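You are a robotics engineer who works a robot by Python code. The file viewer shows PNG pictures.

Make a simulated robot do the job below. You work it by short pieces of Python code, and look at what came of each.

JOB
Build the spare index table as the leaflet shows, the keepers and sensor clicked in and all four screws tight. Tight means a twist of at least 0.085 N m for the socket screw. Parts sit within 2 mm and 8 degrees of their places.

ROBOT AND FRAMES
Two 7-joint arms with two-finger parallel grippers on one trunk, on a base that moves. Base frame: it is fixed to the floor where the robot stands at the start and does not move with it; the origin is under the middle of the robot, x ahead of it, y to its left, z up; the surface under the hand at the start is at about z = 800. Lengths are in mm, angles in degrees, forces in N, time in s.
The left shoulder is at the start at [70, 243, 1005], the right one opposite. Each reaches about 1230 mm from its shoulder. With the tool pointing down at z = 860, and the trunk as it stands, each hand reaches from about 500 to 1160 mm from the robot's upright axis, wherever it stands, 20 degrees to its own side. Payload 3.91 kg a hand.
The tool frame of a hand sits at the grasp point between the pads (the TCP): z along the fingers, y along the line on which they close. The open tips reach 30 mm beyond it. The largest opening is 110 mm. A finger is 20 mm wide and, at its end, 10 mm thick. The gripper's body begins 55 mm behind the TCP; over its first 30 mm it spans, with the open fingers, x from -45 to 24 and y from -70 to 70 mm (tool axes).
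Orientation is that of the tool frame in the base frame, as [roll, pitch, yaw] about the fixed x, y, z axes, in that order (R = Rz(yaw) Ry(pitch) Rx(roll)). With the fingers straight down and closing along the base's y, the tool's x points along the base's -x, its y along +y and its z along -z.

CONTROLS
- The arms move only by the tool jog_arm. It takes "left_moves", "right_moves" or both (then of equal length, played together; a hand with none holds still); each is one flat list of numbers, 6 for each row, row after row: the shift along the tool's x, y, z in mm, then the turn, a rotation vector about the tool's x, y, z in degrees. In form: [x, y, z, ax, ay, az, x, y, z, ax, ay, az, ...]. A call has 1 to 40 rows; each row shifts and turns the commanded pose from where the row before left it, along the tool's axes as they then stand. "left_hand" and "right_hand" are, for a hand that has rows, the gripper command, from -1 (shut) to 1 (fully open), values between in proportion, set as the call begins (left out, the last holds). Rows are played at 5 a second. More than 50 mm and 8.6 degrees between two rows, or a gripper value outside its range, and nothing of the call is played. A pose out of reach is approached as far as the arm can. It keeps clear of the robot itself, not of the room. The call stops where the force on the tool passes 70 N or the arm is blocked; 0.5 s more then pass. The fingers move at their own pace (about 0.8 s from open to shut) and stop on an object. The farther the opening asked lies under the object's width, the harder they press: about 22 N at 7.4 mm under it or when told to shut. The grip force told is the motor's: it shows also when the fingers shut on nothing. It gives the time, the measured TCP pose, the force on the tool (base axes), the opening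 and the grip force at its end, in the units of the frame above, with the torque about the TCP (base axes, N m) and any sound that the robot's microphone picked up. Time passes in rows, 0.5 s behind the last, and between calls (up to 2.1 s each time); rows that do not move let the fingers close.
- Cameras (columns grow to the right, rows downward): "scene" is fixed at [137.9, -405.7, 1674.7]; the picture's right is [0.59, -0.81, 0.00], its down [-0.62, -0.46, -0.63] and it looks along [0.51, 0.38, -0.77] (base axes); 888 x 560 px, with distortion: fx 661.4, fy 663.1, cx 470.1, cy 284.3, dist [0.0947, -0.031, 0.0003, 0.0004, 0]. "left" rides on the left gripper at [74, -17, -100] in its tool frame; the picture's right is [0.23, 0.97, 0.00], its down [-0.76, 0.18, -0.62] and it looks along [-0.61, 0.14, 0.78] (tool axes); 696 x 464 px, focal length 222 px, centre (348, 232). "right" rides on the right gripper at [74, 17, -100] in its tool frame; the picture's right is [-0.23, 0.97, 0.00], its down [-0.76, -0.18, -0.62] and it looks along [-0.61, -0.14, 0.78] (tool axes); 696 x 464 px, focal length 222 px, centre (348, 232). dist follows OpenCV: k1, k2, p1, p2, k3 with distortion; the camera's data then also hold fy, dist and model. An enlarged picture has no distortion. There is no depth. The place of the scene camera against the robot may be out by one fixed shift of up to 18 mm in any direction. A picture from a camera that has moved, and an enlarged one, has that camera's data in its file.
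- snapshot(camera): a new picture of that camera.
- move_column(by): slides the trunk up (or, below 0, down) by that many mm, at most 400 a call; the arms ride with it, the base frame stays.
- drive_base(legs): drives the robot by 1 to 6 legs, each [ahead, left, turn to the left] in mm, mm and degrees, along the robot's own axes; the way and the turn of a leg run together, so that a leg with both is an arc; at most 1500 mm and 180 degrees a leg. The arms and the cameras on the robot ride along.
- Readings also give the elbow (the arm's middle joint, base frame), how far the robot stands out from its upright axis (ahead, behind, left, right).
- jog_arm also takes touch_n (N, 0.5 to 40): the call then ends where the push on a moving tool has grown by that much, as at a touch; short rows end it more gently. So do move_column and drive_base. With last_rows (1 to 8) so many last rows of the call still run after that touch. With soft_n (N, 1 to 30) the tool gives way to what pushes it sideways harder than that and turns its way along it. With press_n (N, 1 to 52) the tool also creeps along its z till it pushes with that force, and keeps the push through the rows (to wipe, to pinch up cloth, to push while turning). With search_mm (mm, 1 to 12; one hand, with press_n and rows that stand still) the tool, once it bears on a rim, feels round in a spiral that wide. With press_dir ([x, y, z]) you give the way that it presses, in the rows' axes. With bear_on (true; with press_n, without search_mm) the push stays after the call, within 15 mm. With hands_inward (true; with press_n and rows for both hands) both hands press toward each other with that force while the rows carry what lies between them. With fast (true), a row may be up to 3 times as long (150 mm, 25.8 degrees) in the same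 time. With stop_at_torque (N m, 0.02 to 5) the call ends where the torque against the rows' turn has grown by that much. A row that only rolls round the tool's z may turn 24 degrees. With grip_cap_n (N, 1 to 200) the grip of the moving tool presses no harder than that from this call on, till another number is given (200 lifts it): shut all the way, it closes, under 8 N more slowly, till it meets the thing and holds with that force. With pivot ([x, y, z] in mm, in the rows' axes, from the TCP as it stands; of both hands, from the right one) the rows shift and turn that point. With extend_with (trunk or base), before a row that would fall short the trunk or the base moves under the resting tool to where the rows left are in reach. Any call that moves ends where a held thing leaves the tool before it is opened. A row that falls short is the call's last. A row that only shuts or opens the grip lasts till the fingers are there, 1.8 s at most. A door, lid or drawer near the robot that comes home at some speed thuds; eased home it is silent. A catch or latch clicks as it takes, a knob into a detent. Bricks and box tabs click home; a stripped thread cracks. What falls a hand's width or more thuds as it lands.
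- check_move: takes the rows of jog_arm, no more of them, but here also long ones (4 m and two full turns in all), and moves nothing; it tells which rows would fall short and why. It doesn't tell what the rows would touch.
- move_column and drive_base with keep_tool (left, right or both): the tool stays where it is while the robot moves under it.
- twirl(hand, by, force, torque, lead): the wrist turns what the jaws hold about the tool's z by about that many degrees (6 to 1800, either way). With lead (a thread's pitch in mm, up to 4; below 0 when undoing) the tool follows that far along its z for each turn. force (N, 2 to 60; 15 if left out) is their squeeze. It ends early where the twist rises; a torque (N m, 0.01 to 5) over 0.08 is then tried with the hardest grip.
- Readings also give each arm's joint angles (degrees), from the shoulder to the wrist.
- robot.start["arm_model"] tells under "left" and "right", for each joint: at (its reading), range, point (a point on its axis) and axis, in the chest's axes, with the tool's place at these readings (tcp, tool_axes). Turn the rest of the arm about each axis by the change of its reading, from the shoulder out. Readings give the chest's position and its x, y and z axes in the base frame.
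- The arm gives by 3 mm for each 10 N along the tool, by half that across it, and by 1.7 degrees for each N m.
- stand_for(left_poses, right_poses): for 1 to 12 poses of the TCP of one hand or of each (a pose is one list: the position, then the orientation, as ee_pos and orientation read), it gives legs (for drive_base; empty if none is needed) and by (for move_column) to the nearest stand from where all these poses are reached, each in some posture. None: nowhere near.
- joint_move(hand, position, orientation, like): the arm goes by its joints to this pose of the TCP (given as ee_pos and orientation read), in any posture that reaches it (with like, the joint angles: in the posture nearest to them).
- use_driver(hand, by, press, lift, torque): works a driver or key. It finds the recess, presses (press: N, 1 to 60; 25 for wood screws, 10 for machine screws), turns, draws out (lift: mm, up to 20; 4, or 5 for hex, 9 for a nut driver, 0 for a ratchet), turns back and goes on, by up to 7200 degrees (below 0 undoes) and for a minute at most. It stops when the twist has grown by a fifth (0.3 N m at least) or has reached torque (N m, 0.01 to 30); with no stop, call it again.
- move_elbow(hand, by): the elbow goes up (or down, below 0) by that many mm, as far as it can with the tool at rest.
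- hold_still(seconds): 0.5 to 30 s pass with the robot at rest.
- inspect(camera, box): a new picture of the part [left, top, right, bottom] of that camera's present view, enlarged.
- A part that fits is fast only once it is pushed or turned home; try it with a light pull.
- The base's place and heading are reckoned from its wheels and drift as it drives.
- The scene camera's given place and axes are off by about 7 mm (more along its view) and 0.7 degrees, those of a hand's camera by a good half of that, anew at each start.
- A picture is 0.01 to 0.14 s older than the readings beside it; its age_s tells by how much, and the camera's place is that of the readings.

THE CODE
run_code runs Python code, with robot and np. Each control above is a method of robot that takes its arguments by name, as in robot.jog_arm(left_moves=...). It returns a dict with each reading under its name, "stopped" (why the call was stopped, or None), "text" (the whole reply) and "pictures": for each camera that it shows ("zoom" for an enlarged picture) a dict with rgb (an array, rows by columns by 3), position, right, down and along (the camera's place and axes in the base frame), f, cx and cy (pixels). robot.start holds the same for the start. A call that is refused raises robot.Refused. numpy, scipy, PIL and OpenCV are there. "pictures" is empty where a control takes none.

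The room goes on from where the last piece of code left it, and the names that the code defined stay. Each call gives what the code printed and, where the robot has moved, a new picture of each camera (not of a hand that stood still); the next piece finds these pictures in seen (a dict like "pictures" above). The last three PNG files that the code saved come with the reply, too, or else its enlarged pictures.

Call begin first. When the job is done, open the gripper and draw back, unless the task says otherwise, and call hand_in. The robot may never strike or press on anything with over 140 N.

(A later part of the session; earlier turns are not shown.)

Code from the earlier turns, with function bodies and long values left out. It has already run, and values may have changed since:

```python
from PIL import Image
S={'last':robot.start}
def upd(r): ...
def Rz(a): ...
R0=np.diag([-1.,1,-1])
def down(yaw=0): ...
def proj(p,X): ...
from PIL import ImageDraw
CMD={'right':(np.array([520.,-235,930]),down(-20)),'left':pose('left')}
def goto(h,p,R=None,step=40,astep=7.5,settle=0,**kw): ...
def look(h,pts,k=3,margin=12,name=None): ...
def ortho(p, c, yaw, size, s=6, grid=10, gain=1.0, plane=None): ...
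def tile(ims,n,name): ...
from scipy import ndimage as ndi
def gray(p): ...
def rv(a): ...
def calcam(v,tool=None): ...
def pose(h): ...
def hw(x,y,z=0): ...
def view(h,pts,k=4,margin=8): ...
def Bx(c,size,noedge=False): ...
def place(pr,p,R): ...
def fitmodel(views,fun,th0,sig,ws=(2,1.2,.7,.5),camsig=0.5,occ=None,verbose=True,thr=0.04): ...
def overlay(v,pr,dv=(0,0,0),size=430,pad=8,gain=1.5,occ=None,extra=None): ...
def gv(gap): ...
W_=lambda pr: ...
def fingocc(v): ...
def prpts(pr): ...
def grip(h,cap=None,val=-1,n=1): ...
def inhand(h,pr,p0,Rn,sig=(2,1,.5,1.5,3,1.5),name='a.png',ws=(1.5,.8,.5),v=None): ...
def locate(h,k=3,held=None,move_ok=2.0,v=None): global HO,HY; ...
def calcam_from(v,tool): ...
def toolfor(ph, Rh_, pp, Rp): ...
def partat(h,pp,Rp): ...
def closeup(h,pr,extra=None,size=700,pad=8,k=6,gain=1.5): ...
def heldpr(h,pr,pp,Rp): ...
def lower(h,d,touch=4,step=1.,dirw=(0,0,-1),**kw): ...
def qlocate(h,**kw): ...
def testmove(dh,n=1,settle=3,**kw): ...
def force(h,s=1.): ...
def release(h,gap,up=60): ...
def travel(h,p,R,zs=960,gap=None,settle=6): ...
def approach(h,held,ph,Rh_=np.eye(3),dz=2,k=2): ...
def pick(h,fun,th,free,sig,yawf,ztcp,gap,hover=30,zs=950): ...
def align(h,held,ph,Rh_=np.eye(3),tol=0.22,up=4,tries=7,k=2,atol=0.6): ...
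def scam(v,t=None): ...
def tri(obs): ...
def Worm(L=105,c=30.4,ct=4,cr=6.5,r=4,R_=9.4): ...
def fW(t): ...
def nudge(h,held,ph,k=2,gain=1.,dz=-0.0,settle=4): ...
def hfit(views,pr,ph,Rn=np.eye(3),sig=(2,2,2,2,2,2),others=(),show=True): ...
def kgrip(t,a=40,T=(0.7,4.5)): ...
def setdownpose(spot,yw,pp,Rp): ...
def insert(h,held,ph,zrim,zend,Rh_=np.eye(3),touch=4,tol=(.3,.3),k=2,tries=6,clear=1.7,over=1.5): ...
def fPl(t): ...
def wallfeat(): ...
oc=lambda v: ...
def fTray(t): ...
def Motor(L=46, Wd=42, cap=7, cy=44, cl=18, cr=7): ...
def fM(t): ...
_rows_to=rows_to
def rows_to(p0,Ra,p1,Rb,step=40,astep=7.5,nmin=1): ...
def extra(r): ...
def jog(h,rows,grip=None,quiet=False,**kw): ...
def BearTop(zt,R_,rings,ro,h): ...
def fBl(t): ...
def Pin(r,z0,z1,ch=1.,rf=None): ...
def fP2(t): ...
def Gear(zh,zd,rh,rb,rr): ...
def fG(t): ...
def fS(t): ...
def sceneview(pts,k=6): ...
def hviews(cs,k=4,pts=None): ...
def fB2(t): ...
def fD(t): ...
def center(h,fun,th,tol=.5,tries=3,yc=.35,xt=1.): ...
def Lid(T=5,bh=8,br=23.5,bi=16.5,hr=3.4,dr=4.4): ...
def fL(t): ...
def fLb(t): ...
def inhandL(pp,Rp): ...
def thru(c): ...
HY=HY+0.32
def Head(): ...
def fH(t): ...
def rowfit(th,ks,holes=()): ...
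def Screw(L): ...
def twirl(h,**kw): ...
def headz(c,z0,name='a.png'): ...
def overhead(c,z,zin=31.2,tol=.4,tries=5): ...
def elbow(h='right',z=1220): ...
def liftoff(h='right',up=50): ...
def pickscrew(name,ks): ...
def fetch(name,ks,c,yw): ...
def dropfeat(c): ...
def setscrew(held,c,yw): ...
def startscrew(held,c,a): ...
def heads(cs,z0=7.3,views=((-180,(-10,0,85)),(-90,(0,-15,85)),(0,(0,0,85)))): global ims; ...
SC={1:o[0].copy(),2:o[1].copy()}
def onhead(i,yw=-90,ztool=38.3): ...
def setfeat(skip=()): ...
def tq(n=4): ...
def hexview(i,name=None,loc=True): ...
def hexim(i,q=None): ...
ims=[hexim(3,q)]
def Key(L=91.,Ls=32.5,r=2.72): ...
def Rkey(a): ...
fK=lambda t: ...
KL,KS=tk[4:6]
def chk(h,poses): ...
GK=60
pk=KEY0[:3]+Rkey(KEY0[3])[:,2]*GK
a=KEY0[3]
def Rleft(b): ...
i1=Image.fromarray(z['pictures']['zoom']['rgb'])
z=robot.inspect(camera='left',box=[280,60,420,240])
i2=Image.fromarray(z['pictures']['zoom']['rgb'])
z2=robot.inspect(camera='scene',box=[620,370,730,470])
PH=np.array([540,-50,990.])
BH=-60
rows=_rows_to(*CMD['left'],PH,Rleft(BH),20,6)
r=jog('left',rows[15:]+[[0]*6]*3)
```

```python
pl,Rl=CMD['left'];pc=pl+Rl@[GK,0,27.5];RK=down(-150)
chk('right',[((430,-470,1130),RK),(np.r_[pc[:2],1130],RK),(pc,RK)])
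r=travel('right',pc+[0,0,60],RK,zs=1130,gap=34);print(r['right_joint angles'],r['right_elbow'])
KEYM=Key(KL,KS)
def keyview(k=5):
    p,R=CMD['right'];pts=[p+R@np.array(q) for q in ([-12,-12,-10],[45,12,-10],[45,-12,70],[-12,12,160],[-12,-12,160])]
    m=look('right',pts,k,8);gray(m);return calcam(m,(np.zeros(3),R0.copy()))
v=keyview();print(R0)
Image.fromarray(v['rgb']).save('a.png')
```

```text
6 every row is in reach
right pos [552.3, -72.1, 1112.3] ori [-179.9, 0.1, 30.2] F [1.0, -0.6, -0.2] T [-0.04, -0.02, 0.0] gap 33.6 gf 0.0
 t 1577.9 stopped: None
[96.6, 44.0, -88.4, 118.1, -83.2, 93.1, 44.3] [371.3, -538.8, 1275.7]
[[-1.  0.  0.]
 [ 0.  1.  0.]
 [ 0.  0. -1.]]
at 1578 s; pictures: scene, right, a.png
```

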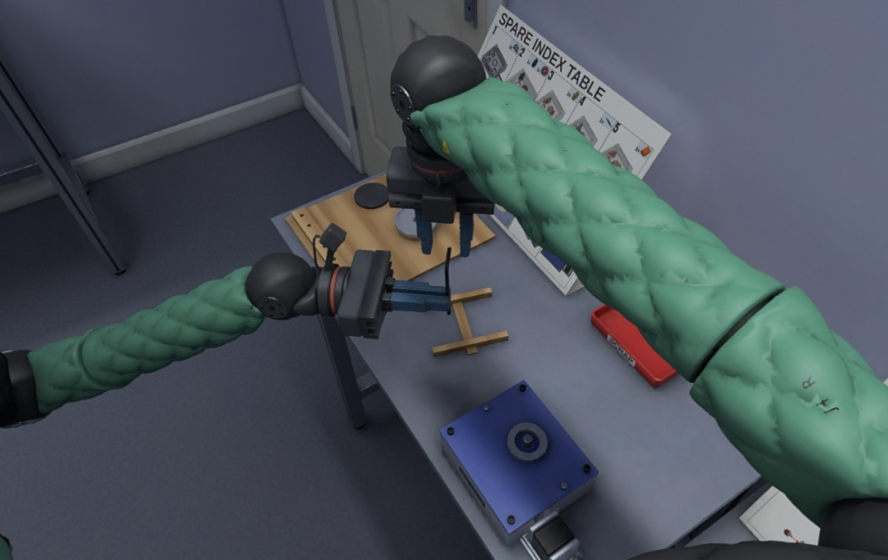

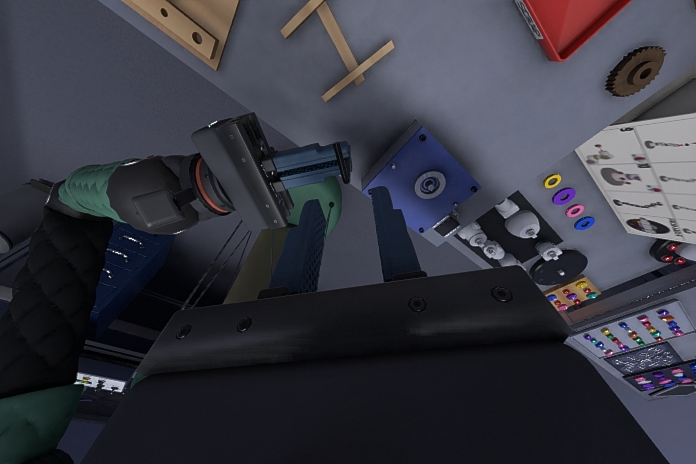

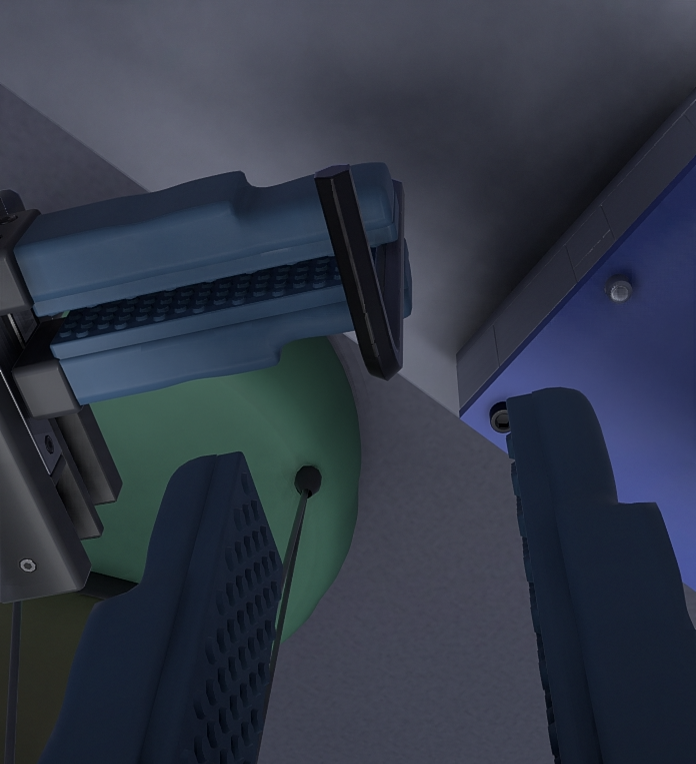

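```python
def kpts(p,R): return [p+R@np.array(q) for q in ([-8,-8,-8],[-8,8,-8],[KS+8,-8,-8],[KS+8,8,8],[0,8,KL+6],[0,-8,KL+6])]
def leftocc():
    p,R=CMD['left'];g=S['last']['left_finger_gap']
    return place([Bx([0,s*(g/2+5.8),-5],[22,12,72],True) for s in(-1,1)],p,R)
fKW=lambda t:place(KEYM,t[:3],rv(t[3:6])@RK)
HVK=[]
for yw in(-215,-150):
    goto('right',pc+[0,0,60],down(yw),settle=5,quiet=True);HVK.append(view('right',kpts(pc,RK),6,8))
oc_=lambda v:fingocc(v)+leftocc()
th=fitmodel(HVK,fKW,np.r_[pc,0,0,0],[4,4,4,2,2,4],ws=(5,3,2,1.2,.7,.5),camsig=.5,occ=oc_);print(th[:3]-pc,S['dv'])
tile([overlay(v,fKW(th),size=600,occ=oc_,gain=1.5) for v in HVK],2,'a.png')
```

```text
fit [ 552.58  -73.17 1049.75    0.03   -0.04    0.68] sd [0.41 0.41 0.87 0.16 0.09 0.38] n 142 med 0.07
[-1.17  0.64 -0.25] [[-0.1  -0.05 -0.01]
 [ 0.12  0.04  0.01]]
at 1584 s; pictures: scene, a.png
```

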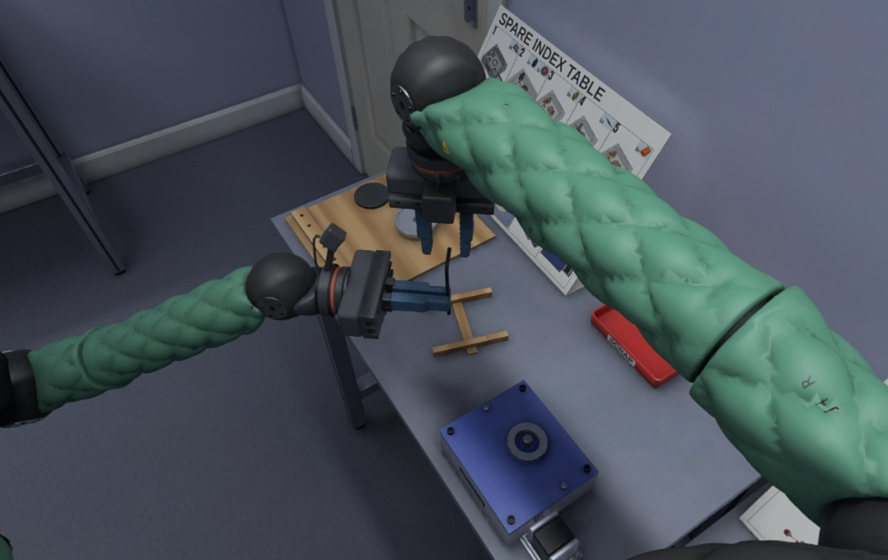

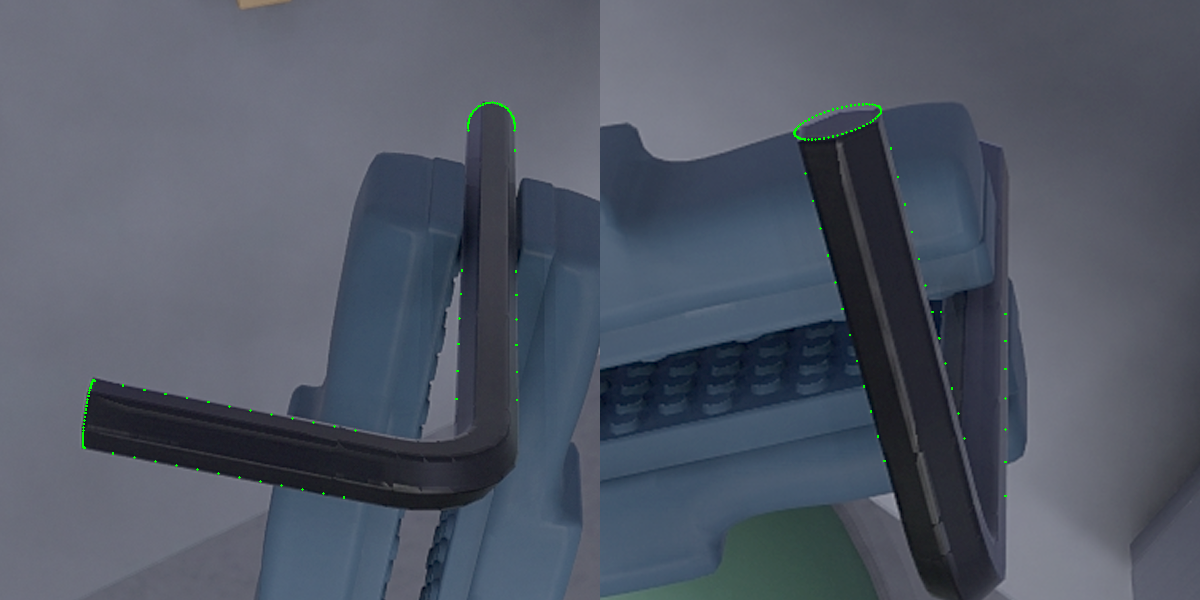

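```python
KP=np.array([-5.5,.25,3.]);KW=th.copy();RKW=rv(th[3:6])@RK;pKW=th[:3].copy()
r=goto('right',pKW-RKW@KP+[0,0,36],RKW,step=8,grip=gv(22),quiet=True)
r=goto('right',pKW-RKW@KP,RKW,step=4,settle=4,touch_n=3);extra(r)
def keyintool(p0,sig=(1.5,1.5,1.,.5,.5,1.5),left=True,R0_=np.eye(3),name='a.png',ws=(2,1.2,.7,.5)):
    p,R=CMD['right'];m=look('right',kpts(p+R@p0,R@R0_),6,8);gray(m);v=calcam(m,(p,R))
    f=lambda t:place(KEYM,p+R@t[:3],R@rv(t[3:6])@R0_);oc=(lambda v:fingocc(v)+leftocc()) if left else fingocc
    t=fitmodel([v],f,np.r_[p0,0,0,0],sig,ws=ws,camsig=.001,occ=oc)
    S['kv']=overlay(v,f(t),size=700,occ=oc,gain=1.6)
    if name:S['kv'].save(name)
    return t
t=keyintool(KP)
```

```text
right pos [555.8, -68.1, 1055.3] ori [-179.8, 0.1, 30.4] F [0.6, 0.0, -0.4] T [-0.01, 0.03, -0.01] gap 21.3 gf 0.0
 t 1587.7 stopped: None
fit [-5.55  0.44  3.72 -0.12 -0.13  0.67] sd [0.45 0.26 0.9  0.23 0.46 0.48] n 73 med 0.16
at 1588 s; pictures: scene, right, a.png
```

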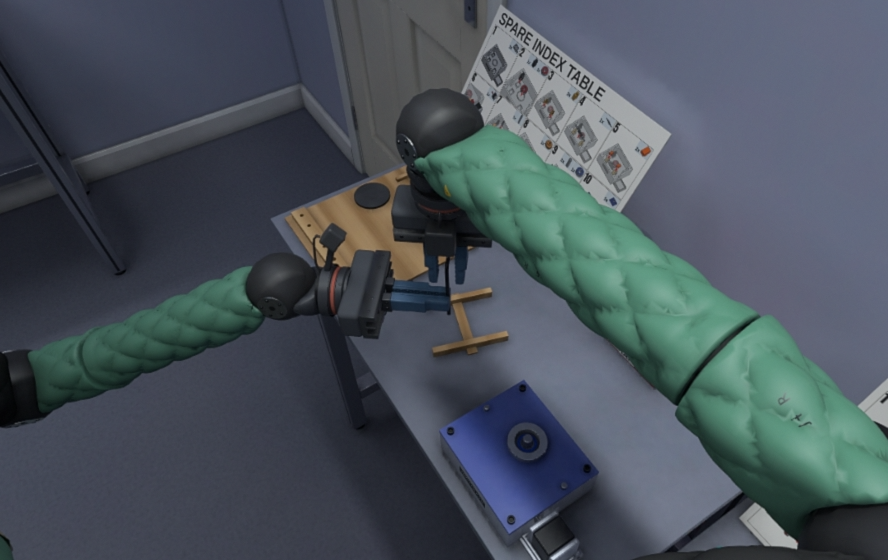

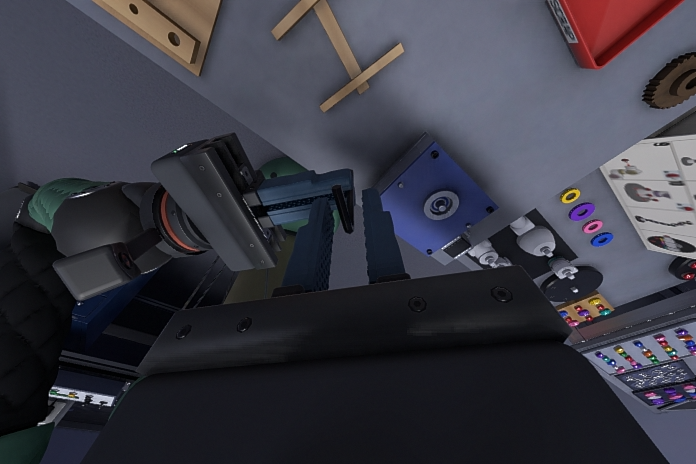

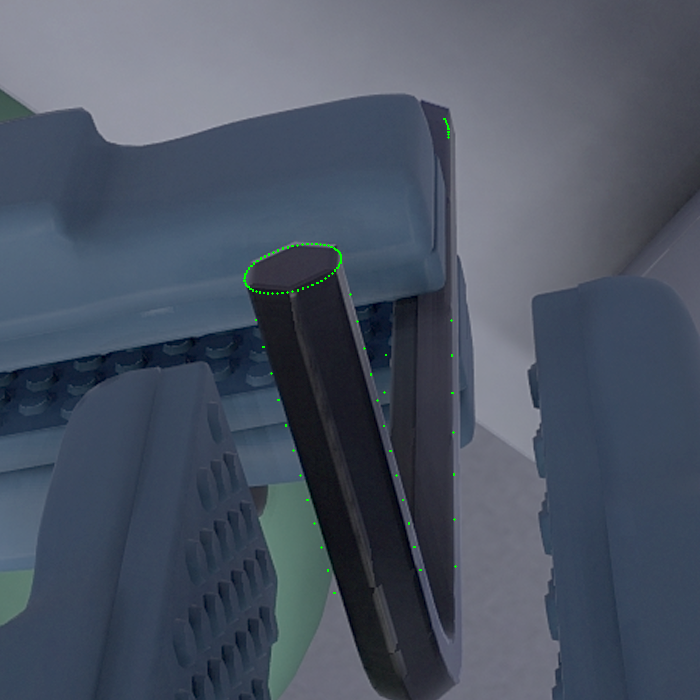

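```python
r=jog('right',[[0]*6]*6,grip=-1);extra(r);force('right',.5);print(S['last']['left_finger_gap'],S['last']['left_contact_force'])
assert 3<S['last']['right_finger_gap']<5.6
HAND=dict(l=CMD['left'],r=CMD['right'],lp=pose('left'),rp=pose('right'))
r=jog('left',[[0]*6]*4,grip=gv(24));extra(r)
r=jog('left',[[0,0,-5,0,0,0]]*3+[[0,0,-15,0,0,0]]*4+[[0]*6]*2);extra(r);print(r['left_joint angles'],r['left_elbow'],r['right_finger_gap'])
t=keyintool(np.array([-5.5,.25,3.5]),left=False)
```

```text
right pos [556.7, -67.7, 1052.4] ori [-179.9, 0.0, 30.9] F [-0.8, -0.5, 0.0] T [-0.05, 0.0, -0.04] gap 4.7 gf 21.7
 t 1589.5 stopped: None
  F [0.7, -0.6, -0.8] T [0.01, 0.01, -0.02]
4.7 [0.5, -0.5, -0.1]
left pos [538.4, -46.8, 988.0] ori [42.5, -89.9, 77.2] F [0.5, -0.4, 0.0] T [0.0, 0.02, 0.03] gap 24.1 gf 0.0
 t 1591.2 stopped: None
left pos [500.8, 16.5, 987.9] ori [57.1, -89.9, 62.7] F [-0.3, 0.3, 0.3] T [0.0, 0.01, 0.0] gap 24.1 gf 0.1
 t 1593.2 stopped: None
[8.6, 17.8, -26.2, 129.8, 56.1, -41.1, 155.4] [68.9, 444.1, 718.9] 4.7
fit [-6.11  0.32  3.7  -0.12  0.08  0.03] sd [0.42 0.26 0.87 0.16 0.08 0.46] n 96 med 0.08
at 1593 s; pictures: scene, right, left, a.png
```

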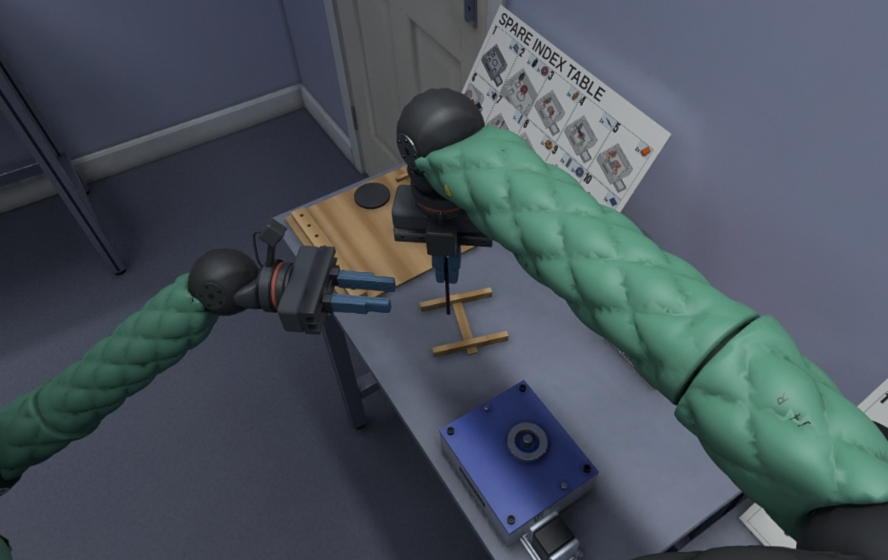

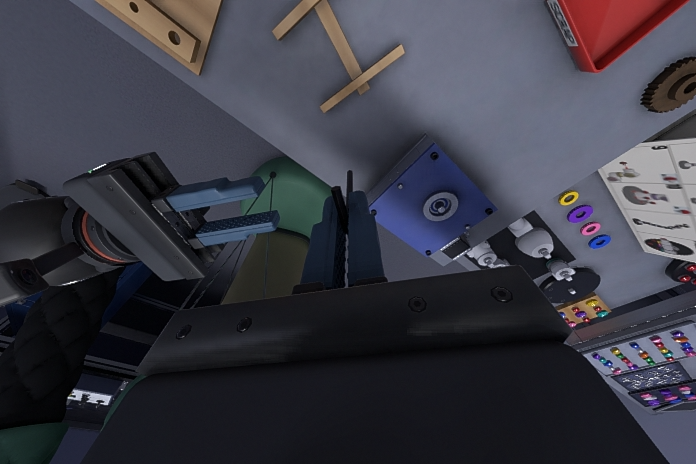

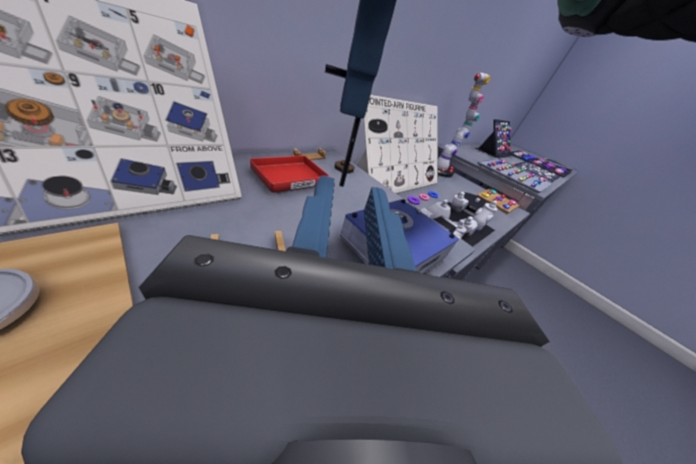

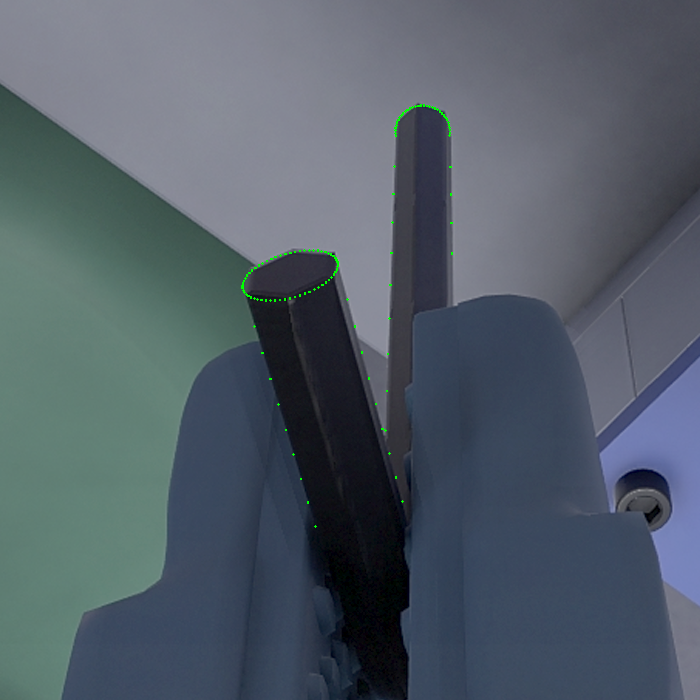

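```python
KT=t.copy()
def hexpts(c,phi,af=5.1,n=7,dz=5.35):
    P=[];N=[]
    for k in range(6):
        nrm=Rz(phi+30+60*k)[:,0];tan=Rz(phi+120+60*k)[:,0]
        for s in np.linspace(-.4,.4,n):
            P.append(np.array([c[0],c[1],c[2]+dz+.3*(2*s)**2])+nrm*af/2+tan*s*af/1.732);N.append(nrm)
    return np.array([hw(*p) for p in P]),np.array(N)@Rz(HY).T
def hexfit(views,c,show=True):
    best=[]
    Ls=[np.log(ndi.gaussian_filter(v['rgb'].astype(float).mean(2),.7)+6) for v in views]
    phis=np.arange(0,60,1.);sc=np.zeros((len(phis),9,9))
    for i,phi in enumerate(phis):
        P,N=hexpts(c,phi)
        for a_,dx in enumerate(np.linspace(-.2,.2,9)[::2]):
          for b_,dy in enumerate(np.linspace(-.2,.2,9)[::2]):
            for v,L in zip(views,Ls):
                d=np.array([dx,dy,0]);u1=proj(v,P+d+N*.15);u0=proj(v,P+d-N*.15)
                sc[i,a_,b_]+=np.abs(ndi.map_coordinates(L,u1.T[::-1],order=1)-ndi.map_coordinates(L,u0.T[::-1],order=1)).mean()
    s=sc.max((1,2));s2=ndi.gaussian_filter1d(s,2,mode='wrap');phi=phis[s2.argmax()]
    if show:
        for v in views:
            I=ortho(v,hw(c[0],c[1],c[2]+5.45),HY,12,s=22,grid=0,gain=2.2);d=ImageDraw.Draw(I)
            for k in range(6):
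                q=Rz(phi+60*k)[:,0]*2.95;u,w=132-q[1]*22,132-q[0]*22;d.ellipse([u-2,w-2,u+2,w+2],fill=(0,255,0))
            ims.append(I)
    return phi,s2.max()/s2.mean()
ims=[];PHI={}
for i in range(4): PHI[i],q_=hexfit(S['HV'],SC[i]);print(i,PHI[i],q_)
tile(ims,6,'a.png')
```

```text
0 12.0 1.3028279969128693
1 35.0 1.278236703237096
2 5.0 1.3747913030372254
3 41.0 1.3144603406813586
at 1593 s; pictures: a.png
```

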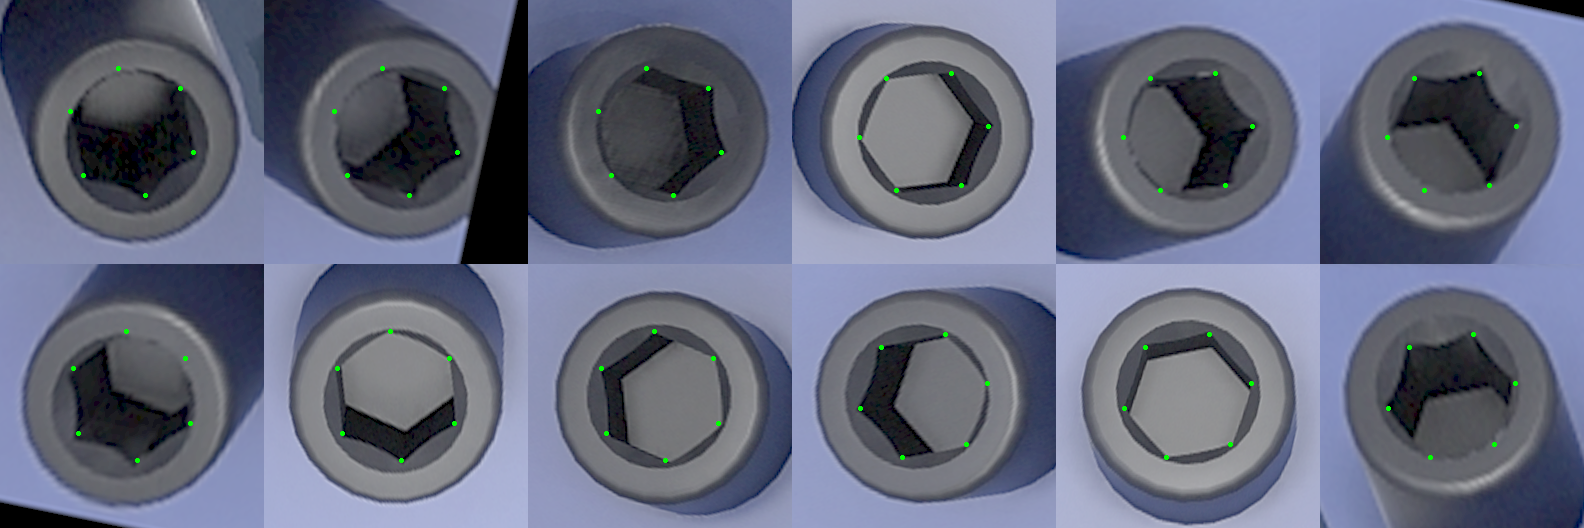

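```python
def keyheld(t):
    Rk=rv(t[3:6]);return (place(KEYM,[0,0,KL],R0),t[:3]+Rk[:,2]*KL,Rk@R0)
held=keyheld(KT); print(held[1])
ZT=11.9
def keyover(i,yw):
    global held
    c=SC[i];p,R=toolfor([c[0],c[1],ZT+14],Rz(yw),*held[1:])
    r=travel('right',p,R,zs=990);locate('right',held=held);print(partat('right',*held[1:]),r['right_joint angles'],r['right_elbow'])
    tg=(c[0],c[1],ZT+2.2)
    if not approach('right',held,tg,Rz(yw),k=3): return
    align('right',held,tg,Rz(yw),tries=1,k=3)
    for j in range(8):
        e=partat('right',*held[1:])[0]-tg
        if (np.abs(e[:2])<.25).all():break
        nudge('right',held,tg,k=3,gain=.8,dz=-e[2]*.5)
    print(partat('right',*held[1:]));tipview(i)
def tipview(i,name='a.png'):
    pr=W_(place(Head(),SC[i],np.eye(3)));m=look('right',prpts(pr),6,14);gray(m);q=calcam(m,CMD['right'])
    I=overlay(q,pr,size=500,occ=lambda v:[dict(a,ne=True) for a in heldpr('right',*held)],gain=2.0,pad=5);S['tip']=I
    if name:I.save(name)
    return I
keyover(3,PHI[3]-180)
```

```text
[-5.99  0.51 95.01]
right pos [572.9, -179.8, 969.8] ori [-179.7, 0.2, 20.3] F [-0.2, 0.7, 0.4] T [0.01, 0.02, 0.01] gap 4.7 gf 21.9
 t 1596.3 stopped: None
housing seen at offset [-0.3  -1.9  -1.15] yaw 0.02 sd [0.08 0.06 0.15 0.03]
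(array([58.82, 71.04, 27.53]), array([  -0.22,    0.15, -138.92])) [88.2, 53.8, -94.6, 117.0, -93.8, 85.0, 43.2] [308.9, -608.7, 1213.9]
  at (array([58.76, 68.85, 16.52]), array([  -0.19,    0.29, -138.93]))
  align 0 [-0.6   0.13  2.42] [0.16 0.22 0.07]
  align 1 [ 0.74 -0.19  0.03] [-0.15 -0.21  0.09]
  nudge [-0.54  0.01 -0.51] [0.4, 0.0, -0.4]
  nudge [-0.03  0.02 -0.27] [-0.6, 0.2, -0.5]
(array([59.33, 68.74, 13.83]), array([   0.19,   -0.31, -138.9 ]))
at 1602 s; pictures: scene, right, left, a.png
```

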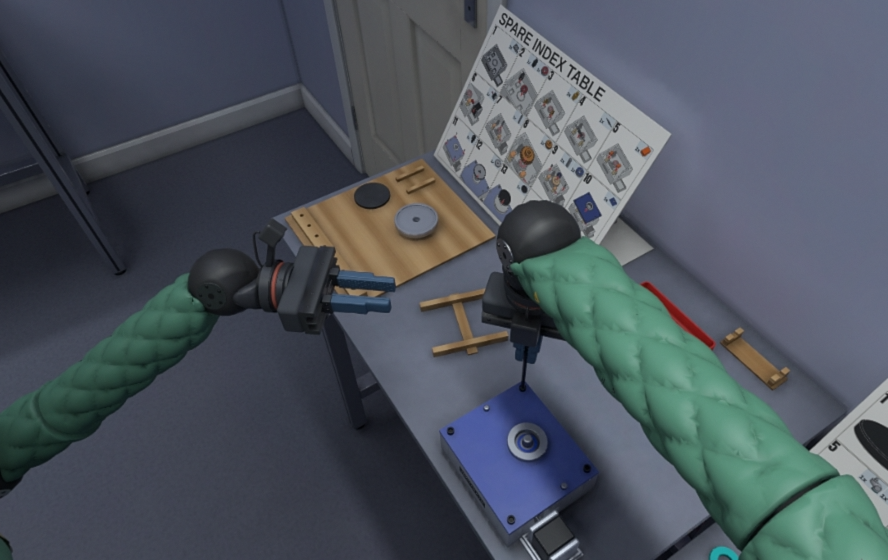

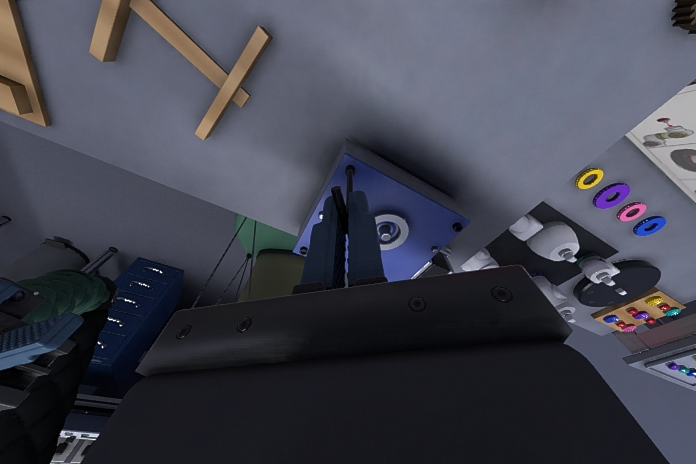

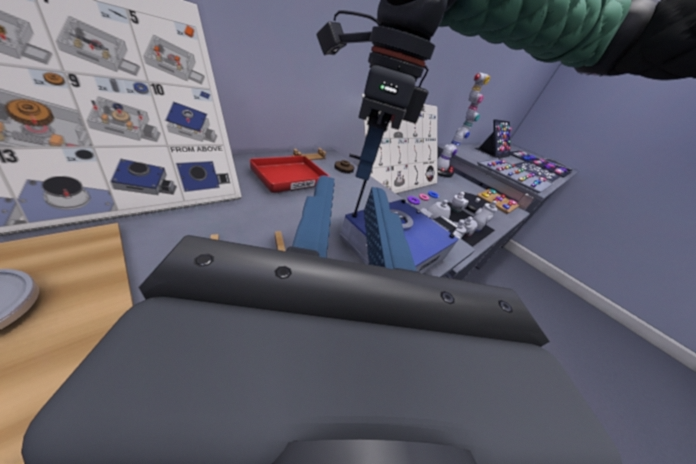

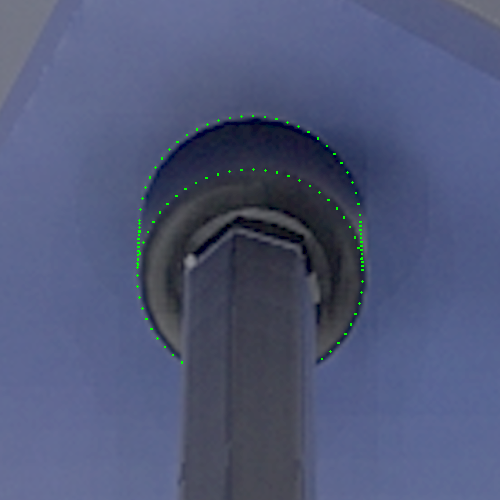

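```python
def keyin(i,touch=4):
    z=partat('right',*held[1:])[0][2]
    r=lower('right',z-7.5,touch,step=.7);qlocate('right',held=held,k=3);a_=partat('right',*held[1:]);print('end',a_);print(tq(3));tipview(i);return a_[0]
e=keyin(3)
```

```text
right pos [572.7, -181.7, 952.4] ori [179.9, 0.2, 20.2] F [-1.0, -0.1, 1.2] T [0.0, 0.11, -0.03] gap 4.7 gf 22.0
 t 1604.3 stopped: None
end (array([59.52, 68.81,  9.51]), array([  -0.07,   -0.33, -138.87]))
(array([-0.01,  0.1 ,  0.01]), array([-1.06,  0.14,  2.05]), np.float64(0.020548046676563257))
at 1606 s; pictures: scene, right, a.png
```

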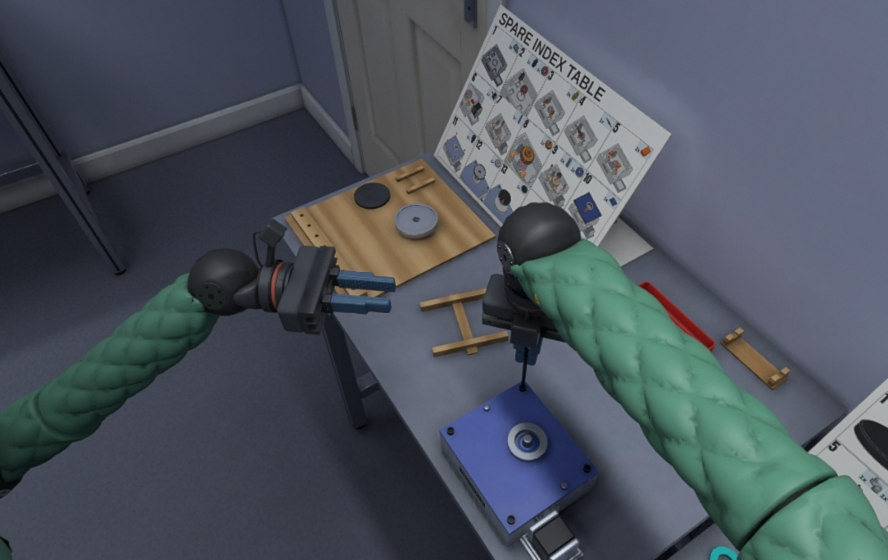

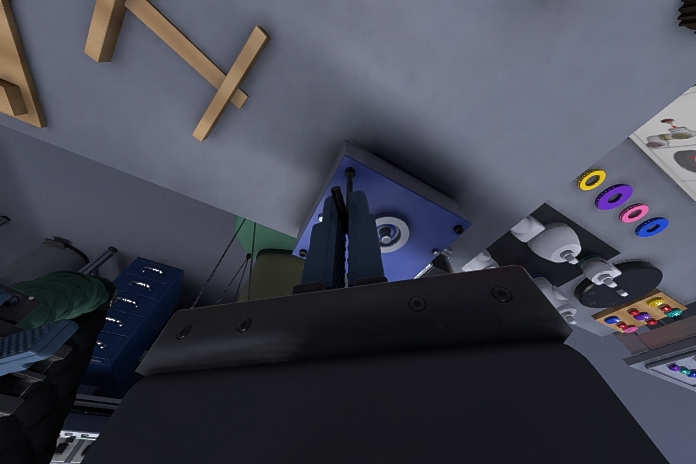

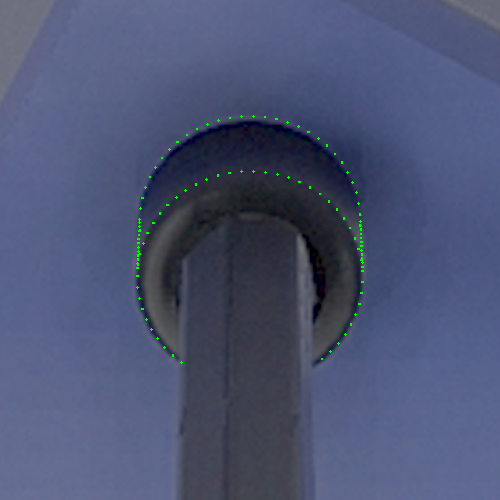

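```python
def keyrot(d,n=1,settle=2,**kw):
    p0,Ra=CMD['right'];tip=p0+Ra@held[1];rows=[];pc_,Rc=p0,Ra
    for j in range(1,n+1):
        Rn=Rz(-d*j/n)@Ra;pn=tip-Rn@held[1];rows+=_rows_to(pc_,Rc,pn,Rn,40,8.3);pc_,Rc=pn,Rn
    r=jog('right',rows+[[0]*6]*settle,quiet=True,**kw);extra(r);return r
def axtq(n=4):
    T,F,s=tq(n);r_=CMD['right'][1]@held[1]/1000
    return T[2]-(r_[0]*F[1]-r_[1]*F[0]),F
def keyturn(tgt=.15,d=2,nmax=12):
    tot=0
    for j in range(nmax):
        r=keyrot(d);tot+=d;T,F=axtq(3)
        if T>tgt-.03: T=(T*3+axtq(5)[0]*5)/8
        print(tot,'yaw',r['right_orientation'][2],'T %.3f'%T,F,'gap',S['last']['right_finger_gap'])
        if T>=tgt or np.linalg.norm(F[:2])>6:break
    return tot,T
tot,T=keyturn(.15,2,8);tipview(3)
```

```text
2 yaw 18.3 T -0.002 [-0.89 -0.76  1.97] gap 4.7
4 yaw 16.3 T 0.023 [-0.29 -1.38  4.27] gap 4.7
6 yaw 14.3 T 0.006 [0.64 0.19 3.96] gap 4.7
8 yaw 12.3 T -0.006 [ 1.46 -0.58  4.2 ] gap 4.7
10 yaw 10.3 T 0.001 [-0.62 -0.58  1.86] gap 4.7
12 yaw 8.4 T 0.021 [ 1.74 -0.55  1.88] gap 4.7
14 yaw 6.4 T 0.002 [-0.3  -0.84  4.57] gap 4.7
16 yaw 4.6 T 0.016 [-0.06 -0.57  4.89] gap 4.7
at 1624 s; pictures: scene, right, a.png
```

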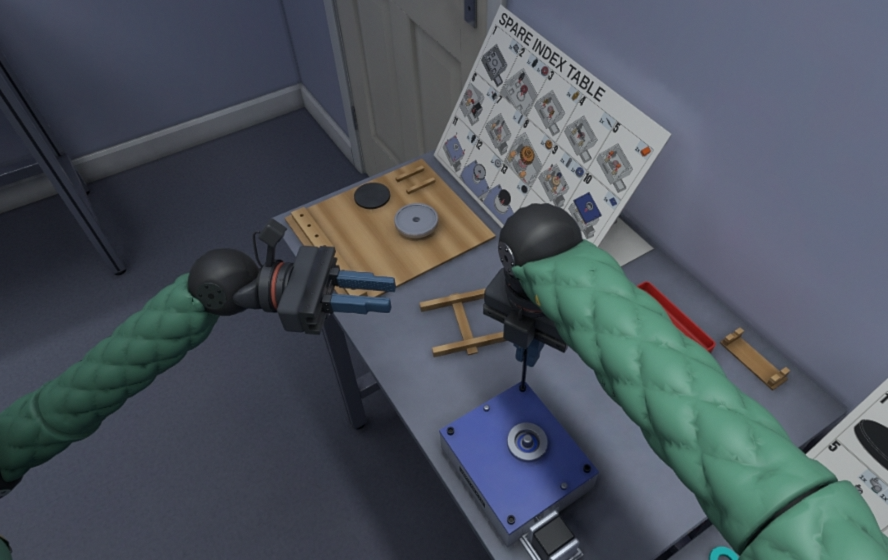

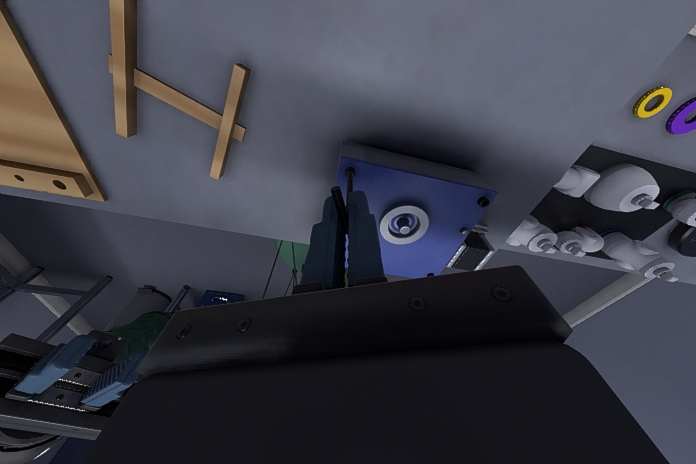

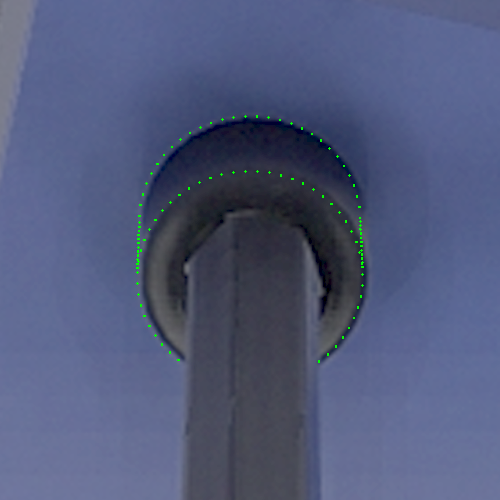

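```python
tot,T=keyturn(.15,3,10);qlocate('right',held=held,k=3);print(partat('right',*held[1:]));tipview(3)
```

```text
3 yaw 1.2 T 0.016 [ 0.69 -1.14  4.62] gap 4.7
6 yaw -1.4 T 0.037 [ 0.9  -0.41  4.57] gap 4.7
9 yaw -4.5 T 0.036 [-0.05 -0.69  4.79] gap 4.7
12 yaw -7.8 T 0.048 [ 0.55 -1.95  4.69] gap 4.7
15 yaw -10.7 T 0.017 [-0.12 -1.02  5.11] gap 4.7
18 yaw -13.6 T 0.069 [ 0.86 -1.91  5.11] gap 4.7
21 yaw -16.7 T 0.060 [ 1.06 -1.19  4.96] gap 4.7
24 yaw -19.5 T 0.039 [ 0.73 -1.93  2.44] gap 4.7
27 yaw -22.4 T 0.089 [-0.77 -0.99  4.52] gap 4.7
30 yaw -25.5 T 0.047 [-0.9  -1.32  4.29] gap 4.7
(array([59.09, 69.07,  9.52]), array([  0.45,   0.23, 175.22]))
at 1647 s; pictures: scene, right, a.png
```

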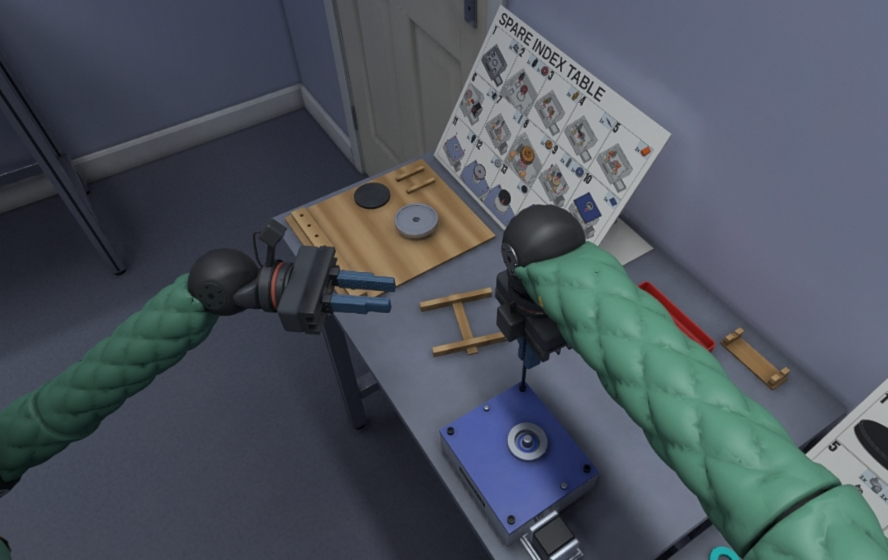

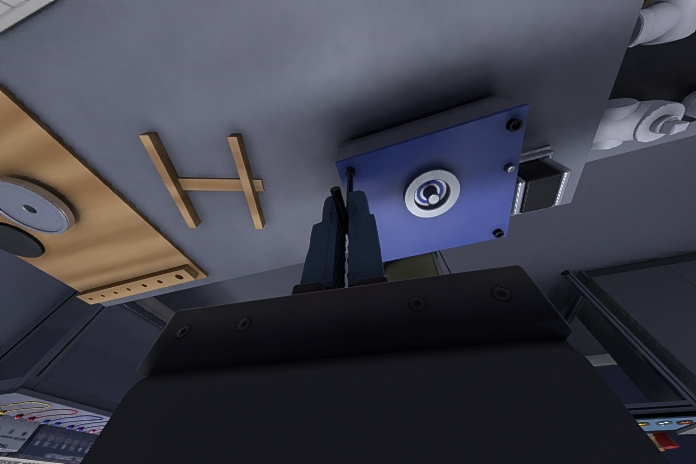

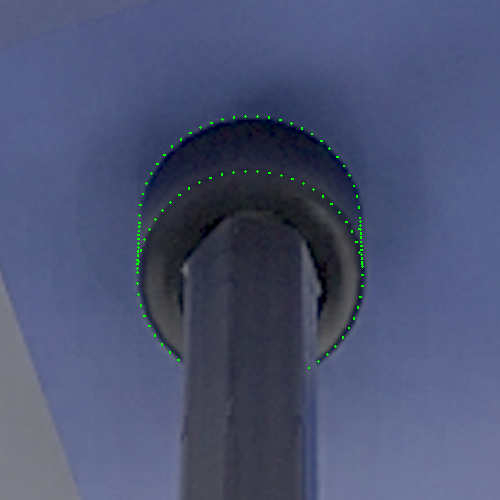

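```python
tot,T=keyturn(.15,4,14);print(S['last']['right_joint angles']);qlocate('right',held=held,k=3);print(partat('right',*held[1:]));tipview(3)
```

```text
4 yaw -29.6 T 0.079 [-0.16 -2.35  4.17] gap 4.7
8 yaw -33.4 T 0.056 [-0.14 -1.14  4.49] gap 4.7
12 yaw -37.4 T 0.102 [-0.31 -2.4   4.61] gap 4.7
16 yaw -41.2 T 0.088 [-0.26 -1.48  4.18] gap 4.7
20 yaw -45.5 T 0.099 [-1.41 -1.46  4.33] gap 4.7
24 yaw -49.4 T 0.095 [-0.18 -0.96  3.95] gap 4.7
28 yaw -53.4 T 0.119 [-1.28 -1.13  4.2 ] gap 4.7
32 yaw -57.1 T 0.131 [-0.41 -1.22  5.16] gap 4.7
36 yaw -61.6 T 0.130 [ 0.1  -0.22  4.63] gap 4.7
40 yaw -65.3 T 0.143 [ 0.85 -1.43  4.55] gap 4.7
44 yaw -69.7 T 0.149 [0.48 1.06 1.81] gap 4.7
48 yaw -73.2 T 0.185 [ 1.72 -0.08  1.94] gap 4.7
[84.8, 55.2, -92.4, 117.5, -96.0, 84.9, 136.1]
(array([58.26, 68.62,  9.17]), array([  0.41,  -0.21, 127.38]))
at 1691 s; pictures: scene, right, a.png
```

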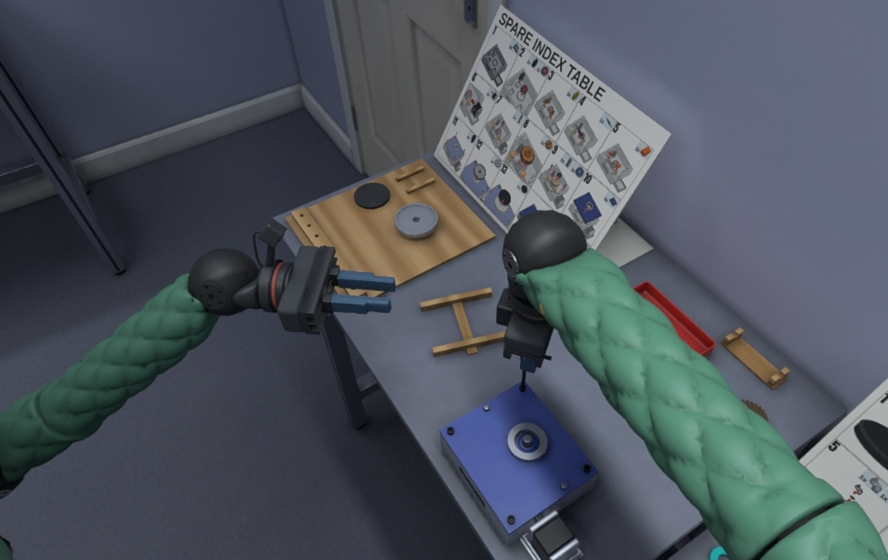

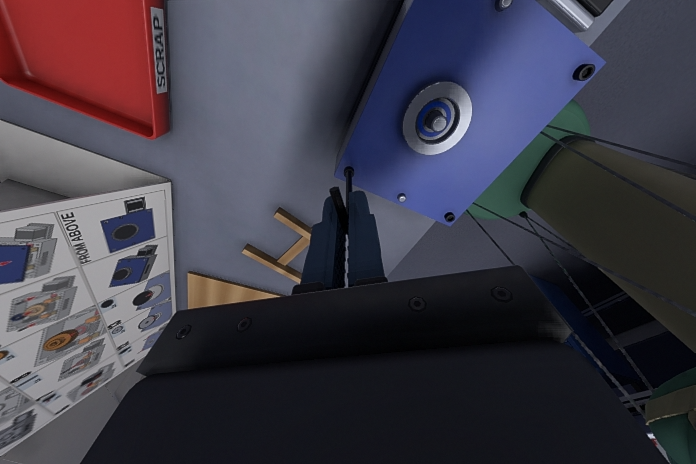

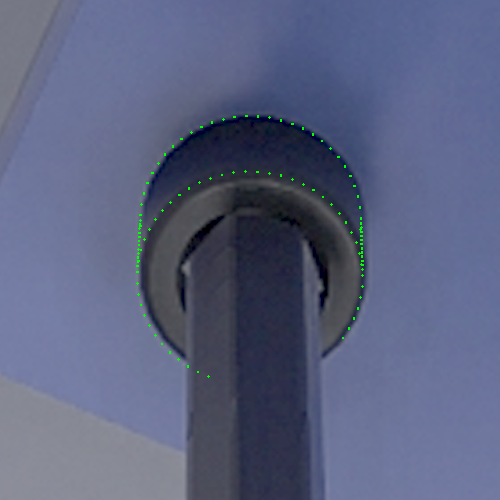

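```python
def keyout():
    global held,KT
    for j in range(4):
        keyrot(-1);T,F=axtq(3);print(' ease %.3f'%T,F)
        if T<.035:break
    r=lower('right',9,6,step=1,dirw=(0,0,1));
    if r['stopped']: return False
    r=jog('right',[[0,0,-8,0,0,0]]*2+[[0]*6]*2,quiet=True);extra(r)
    t=keyintool(KT[:3],left=False,name=None,sig=(.7,.7,.3,.5,1,1.5));KT=t;held=keyheld(t);print(held[1]);return True
assert keyout()
keyover(2,PHI[2]-60)
```

```text
ease 0.090 [0.36 0.52 1.95]
 ease 0.026 [-0.14  0.26  2.16]
right pos [568.6, -190.6, 961.4] ori [-179.9, 0.5, -72.0] F [-0.5, 0.1, -0.5] T [0.01, -0.01, -0.01] gap 4.7 gf 22.4
 t 1697.8 stopped: None
fit [-6.24  0.31  3.73  0.01  0.51 -0.42] sd [0.16 0.22 0.29 0.16 0.08 0.44] n 96 med 0.09
[-5.44  0.29 95.04]
right pos [456.4, -134.8, 969.0] ori [-180.0, 0.5, 103.1] F [0.3, 0.2, -0.4] T [0.0, -0.01, 0.0] gap 4.7 gf 21.8
 t 1705.5 stopped: None
housing seen at offset [-0.26 -0.79  0.45] yaw 0.01 sd [0.06 0.09 0.15 0.04]
(array([-58.65,  70.2 ,  25.32]), array([  0.02,   0.08, -55.65])) [88.3, 54.3, -96.5, 131.7, -96.7, 85.2, -25.2] [306.8, -609.7, 1212.0]
  at (array([-58.76,  69.26,  15.53]), array([ -0.06,  -0.33, -54.85]))
  align 0 [-0.17 -0.    1.43] [-0.2  -0.25  0.15]
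  align 1 [0.42 0.47 0.81] [-0.19 -0.21  0.12]
  nudge [ 0.37 -0.37  0.31] [0.1, 0.1, -0.2]
  nudge [ 0.36 -0.37  0.33] [0.1, -0.2, 0.1]
  nudge [-0.36  0.62  0.08] [0.4, 1.1, -0.3]
  nudge [-0.41 -0.18 -0.36] [0.1, 0.4, 1.2]
  nudge [ 0.04 -0.22  0.12] [-0.2, 0.1, 0.4]
(array([-58.55,  69.05,  14.22]), array([ -0.09,  -0.27, -54.88]))
at 1715 s; pictures: scene, right, a.png
```

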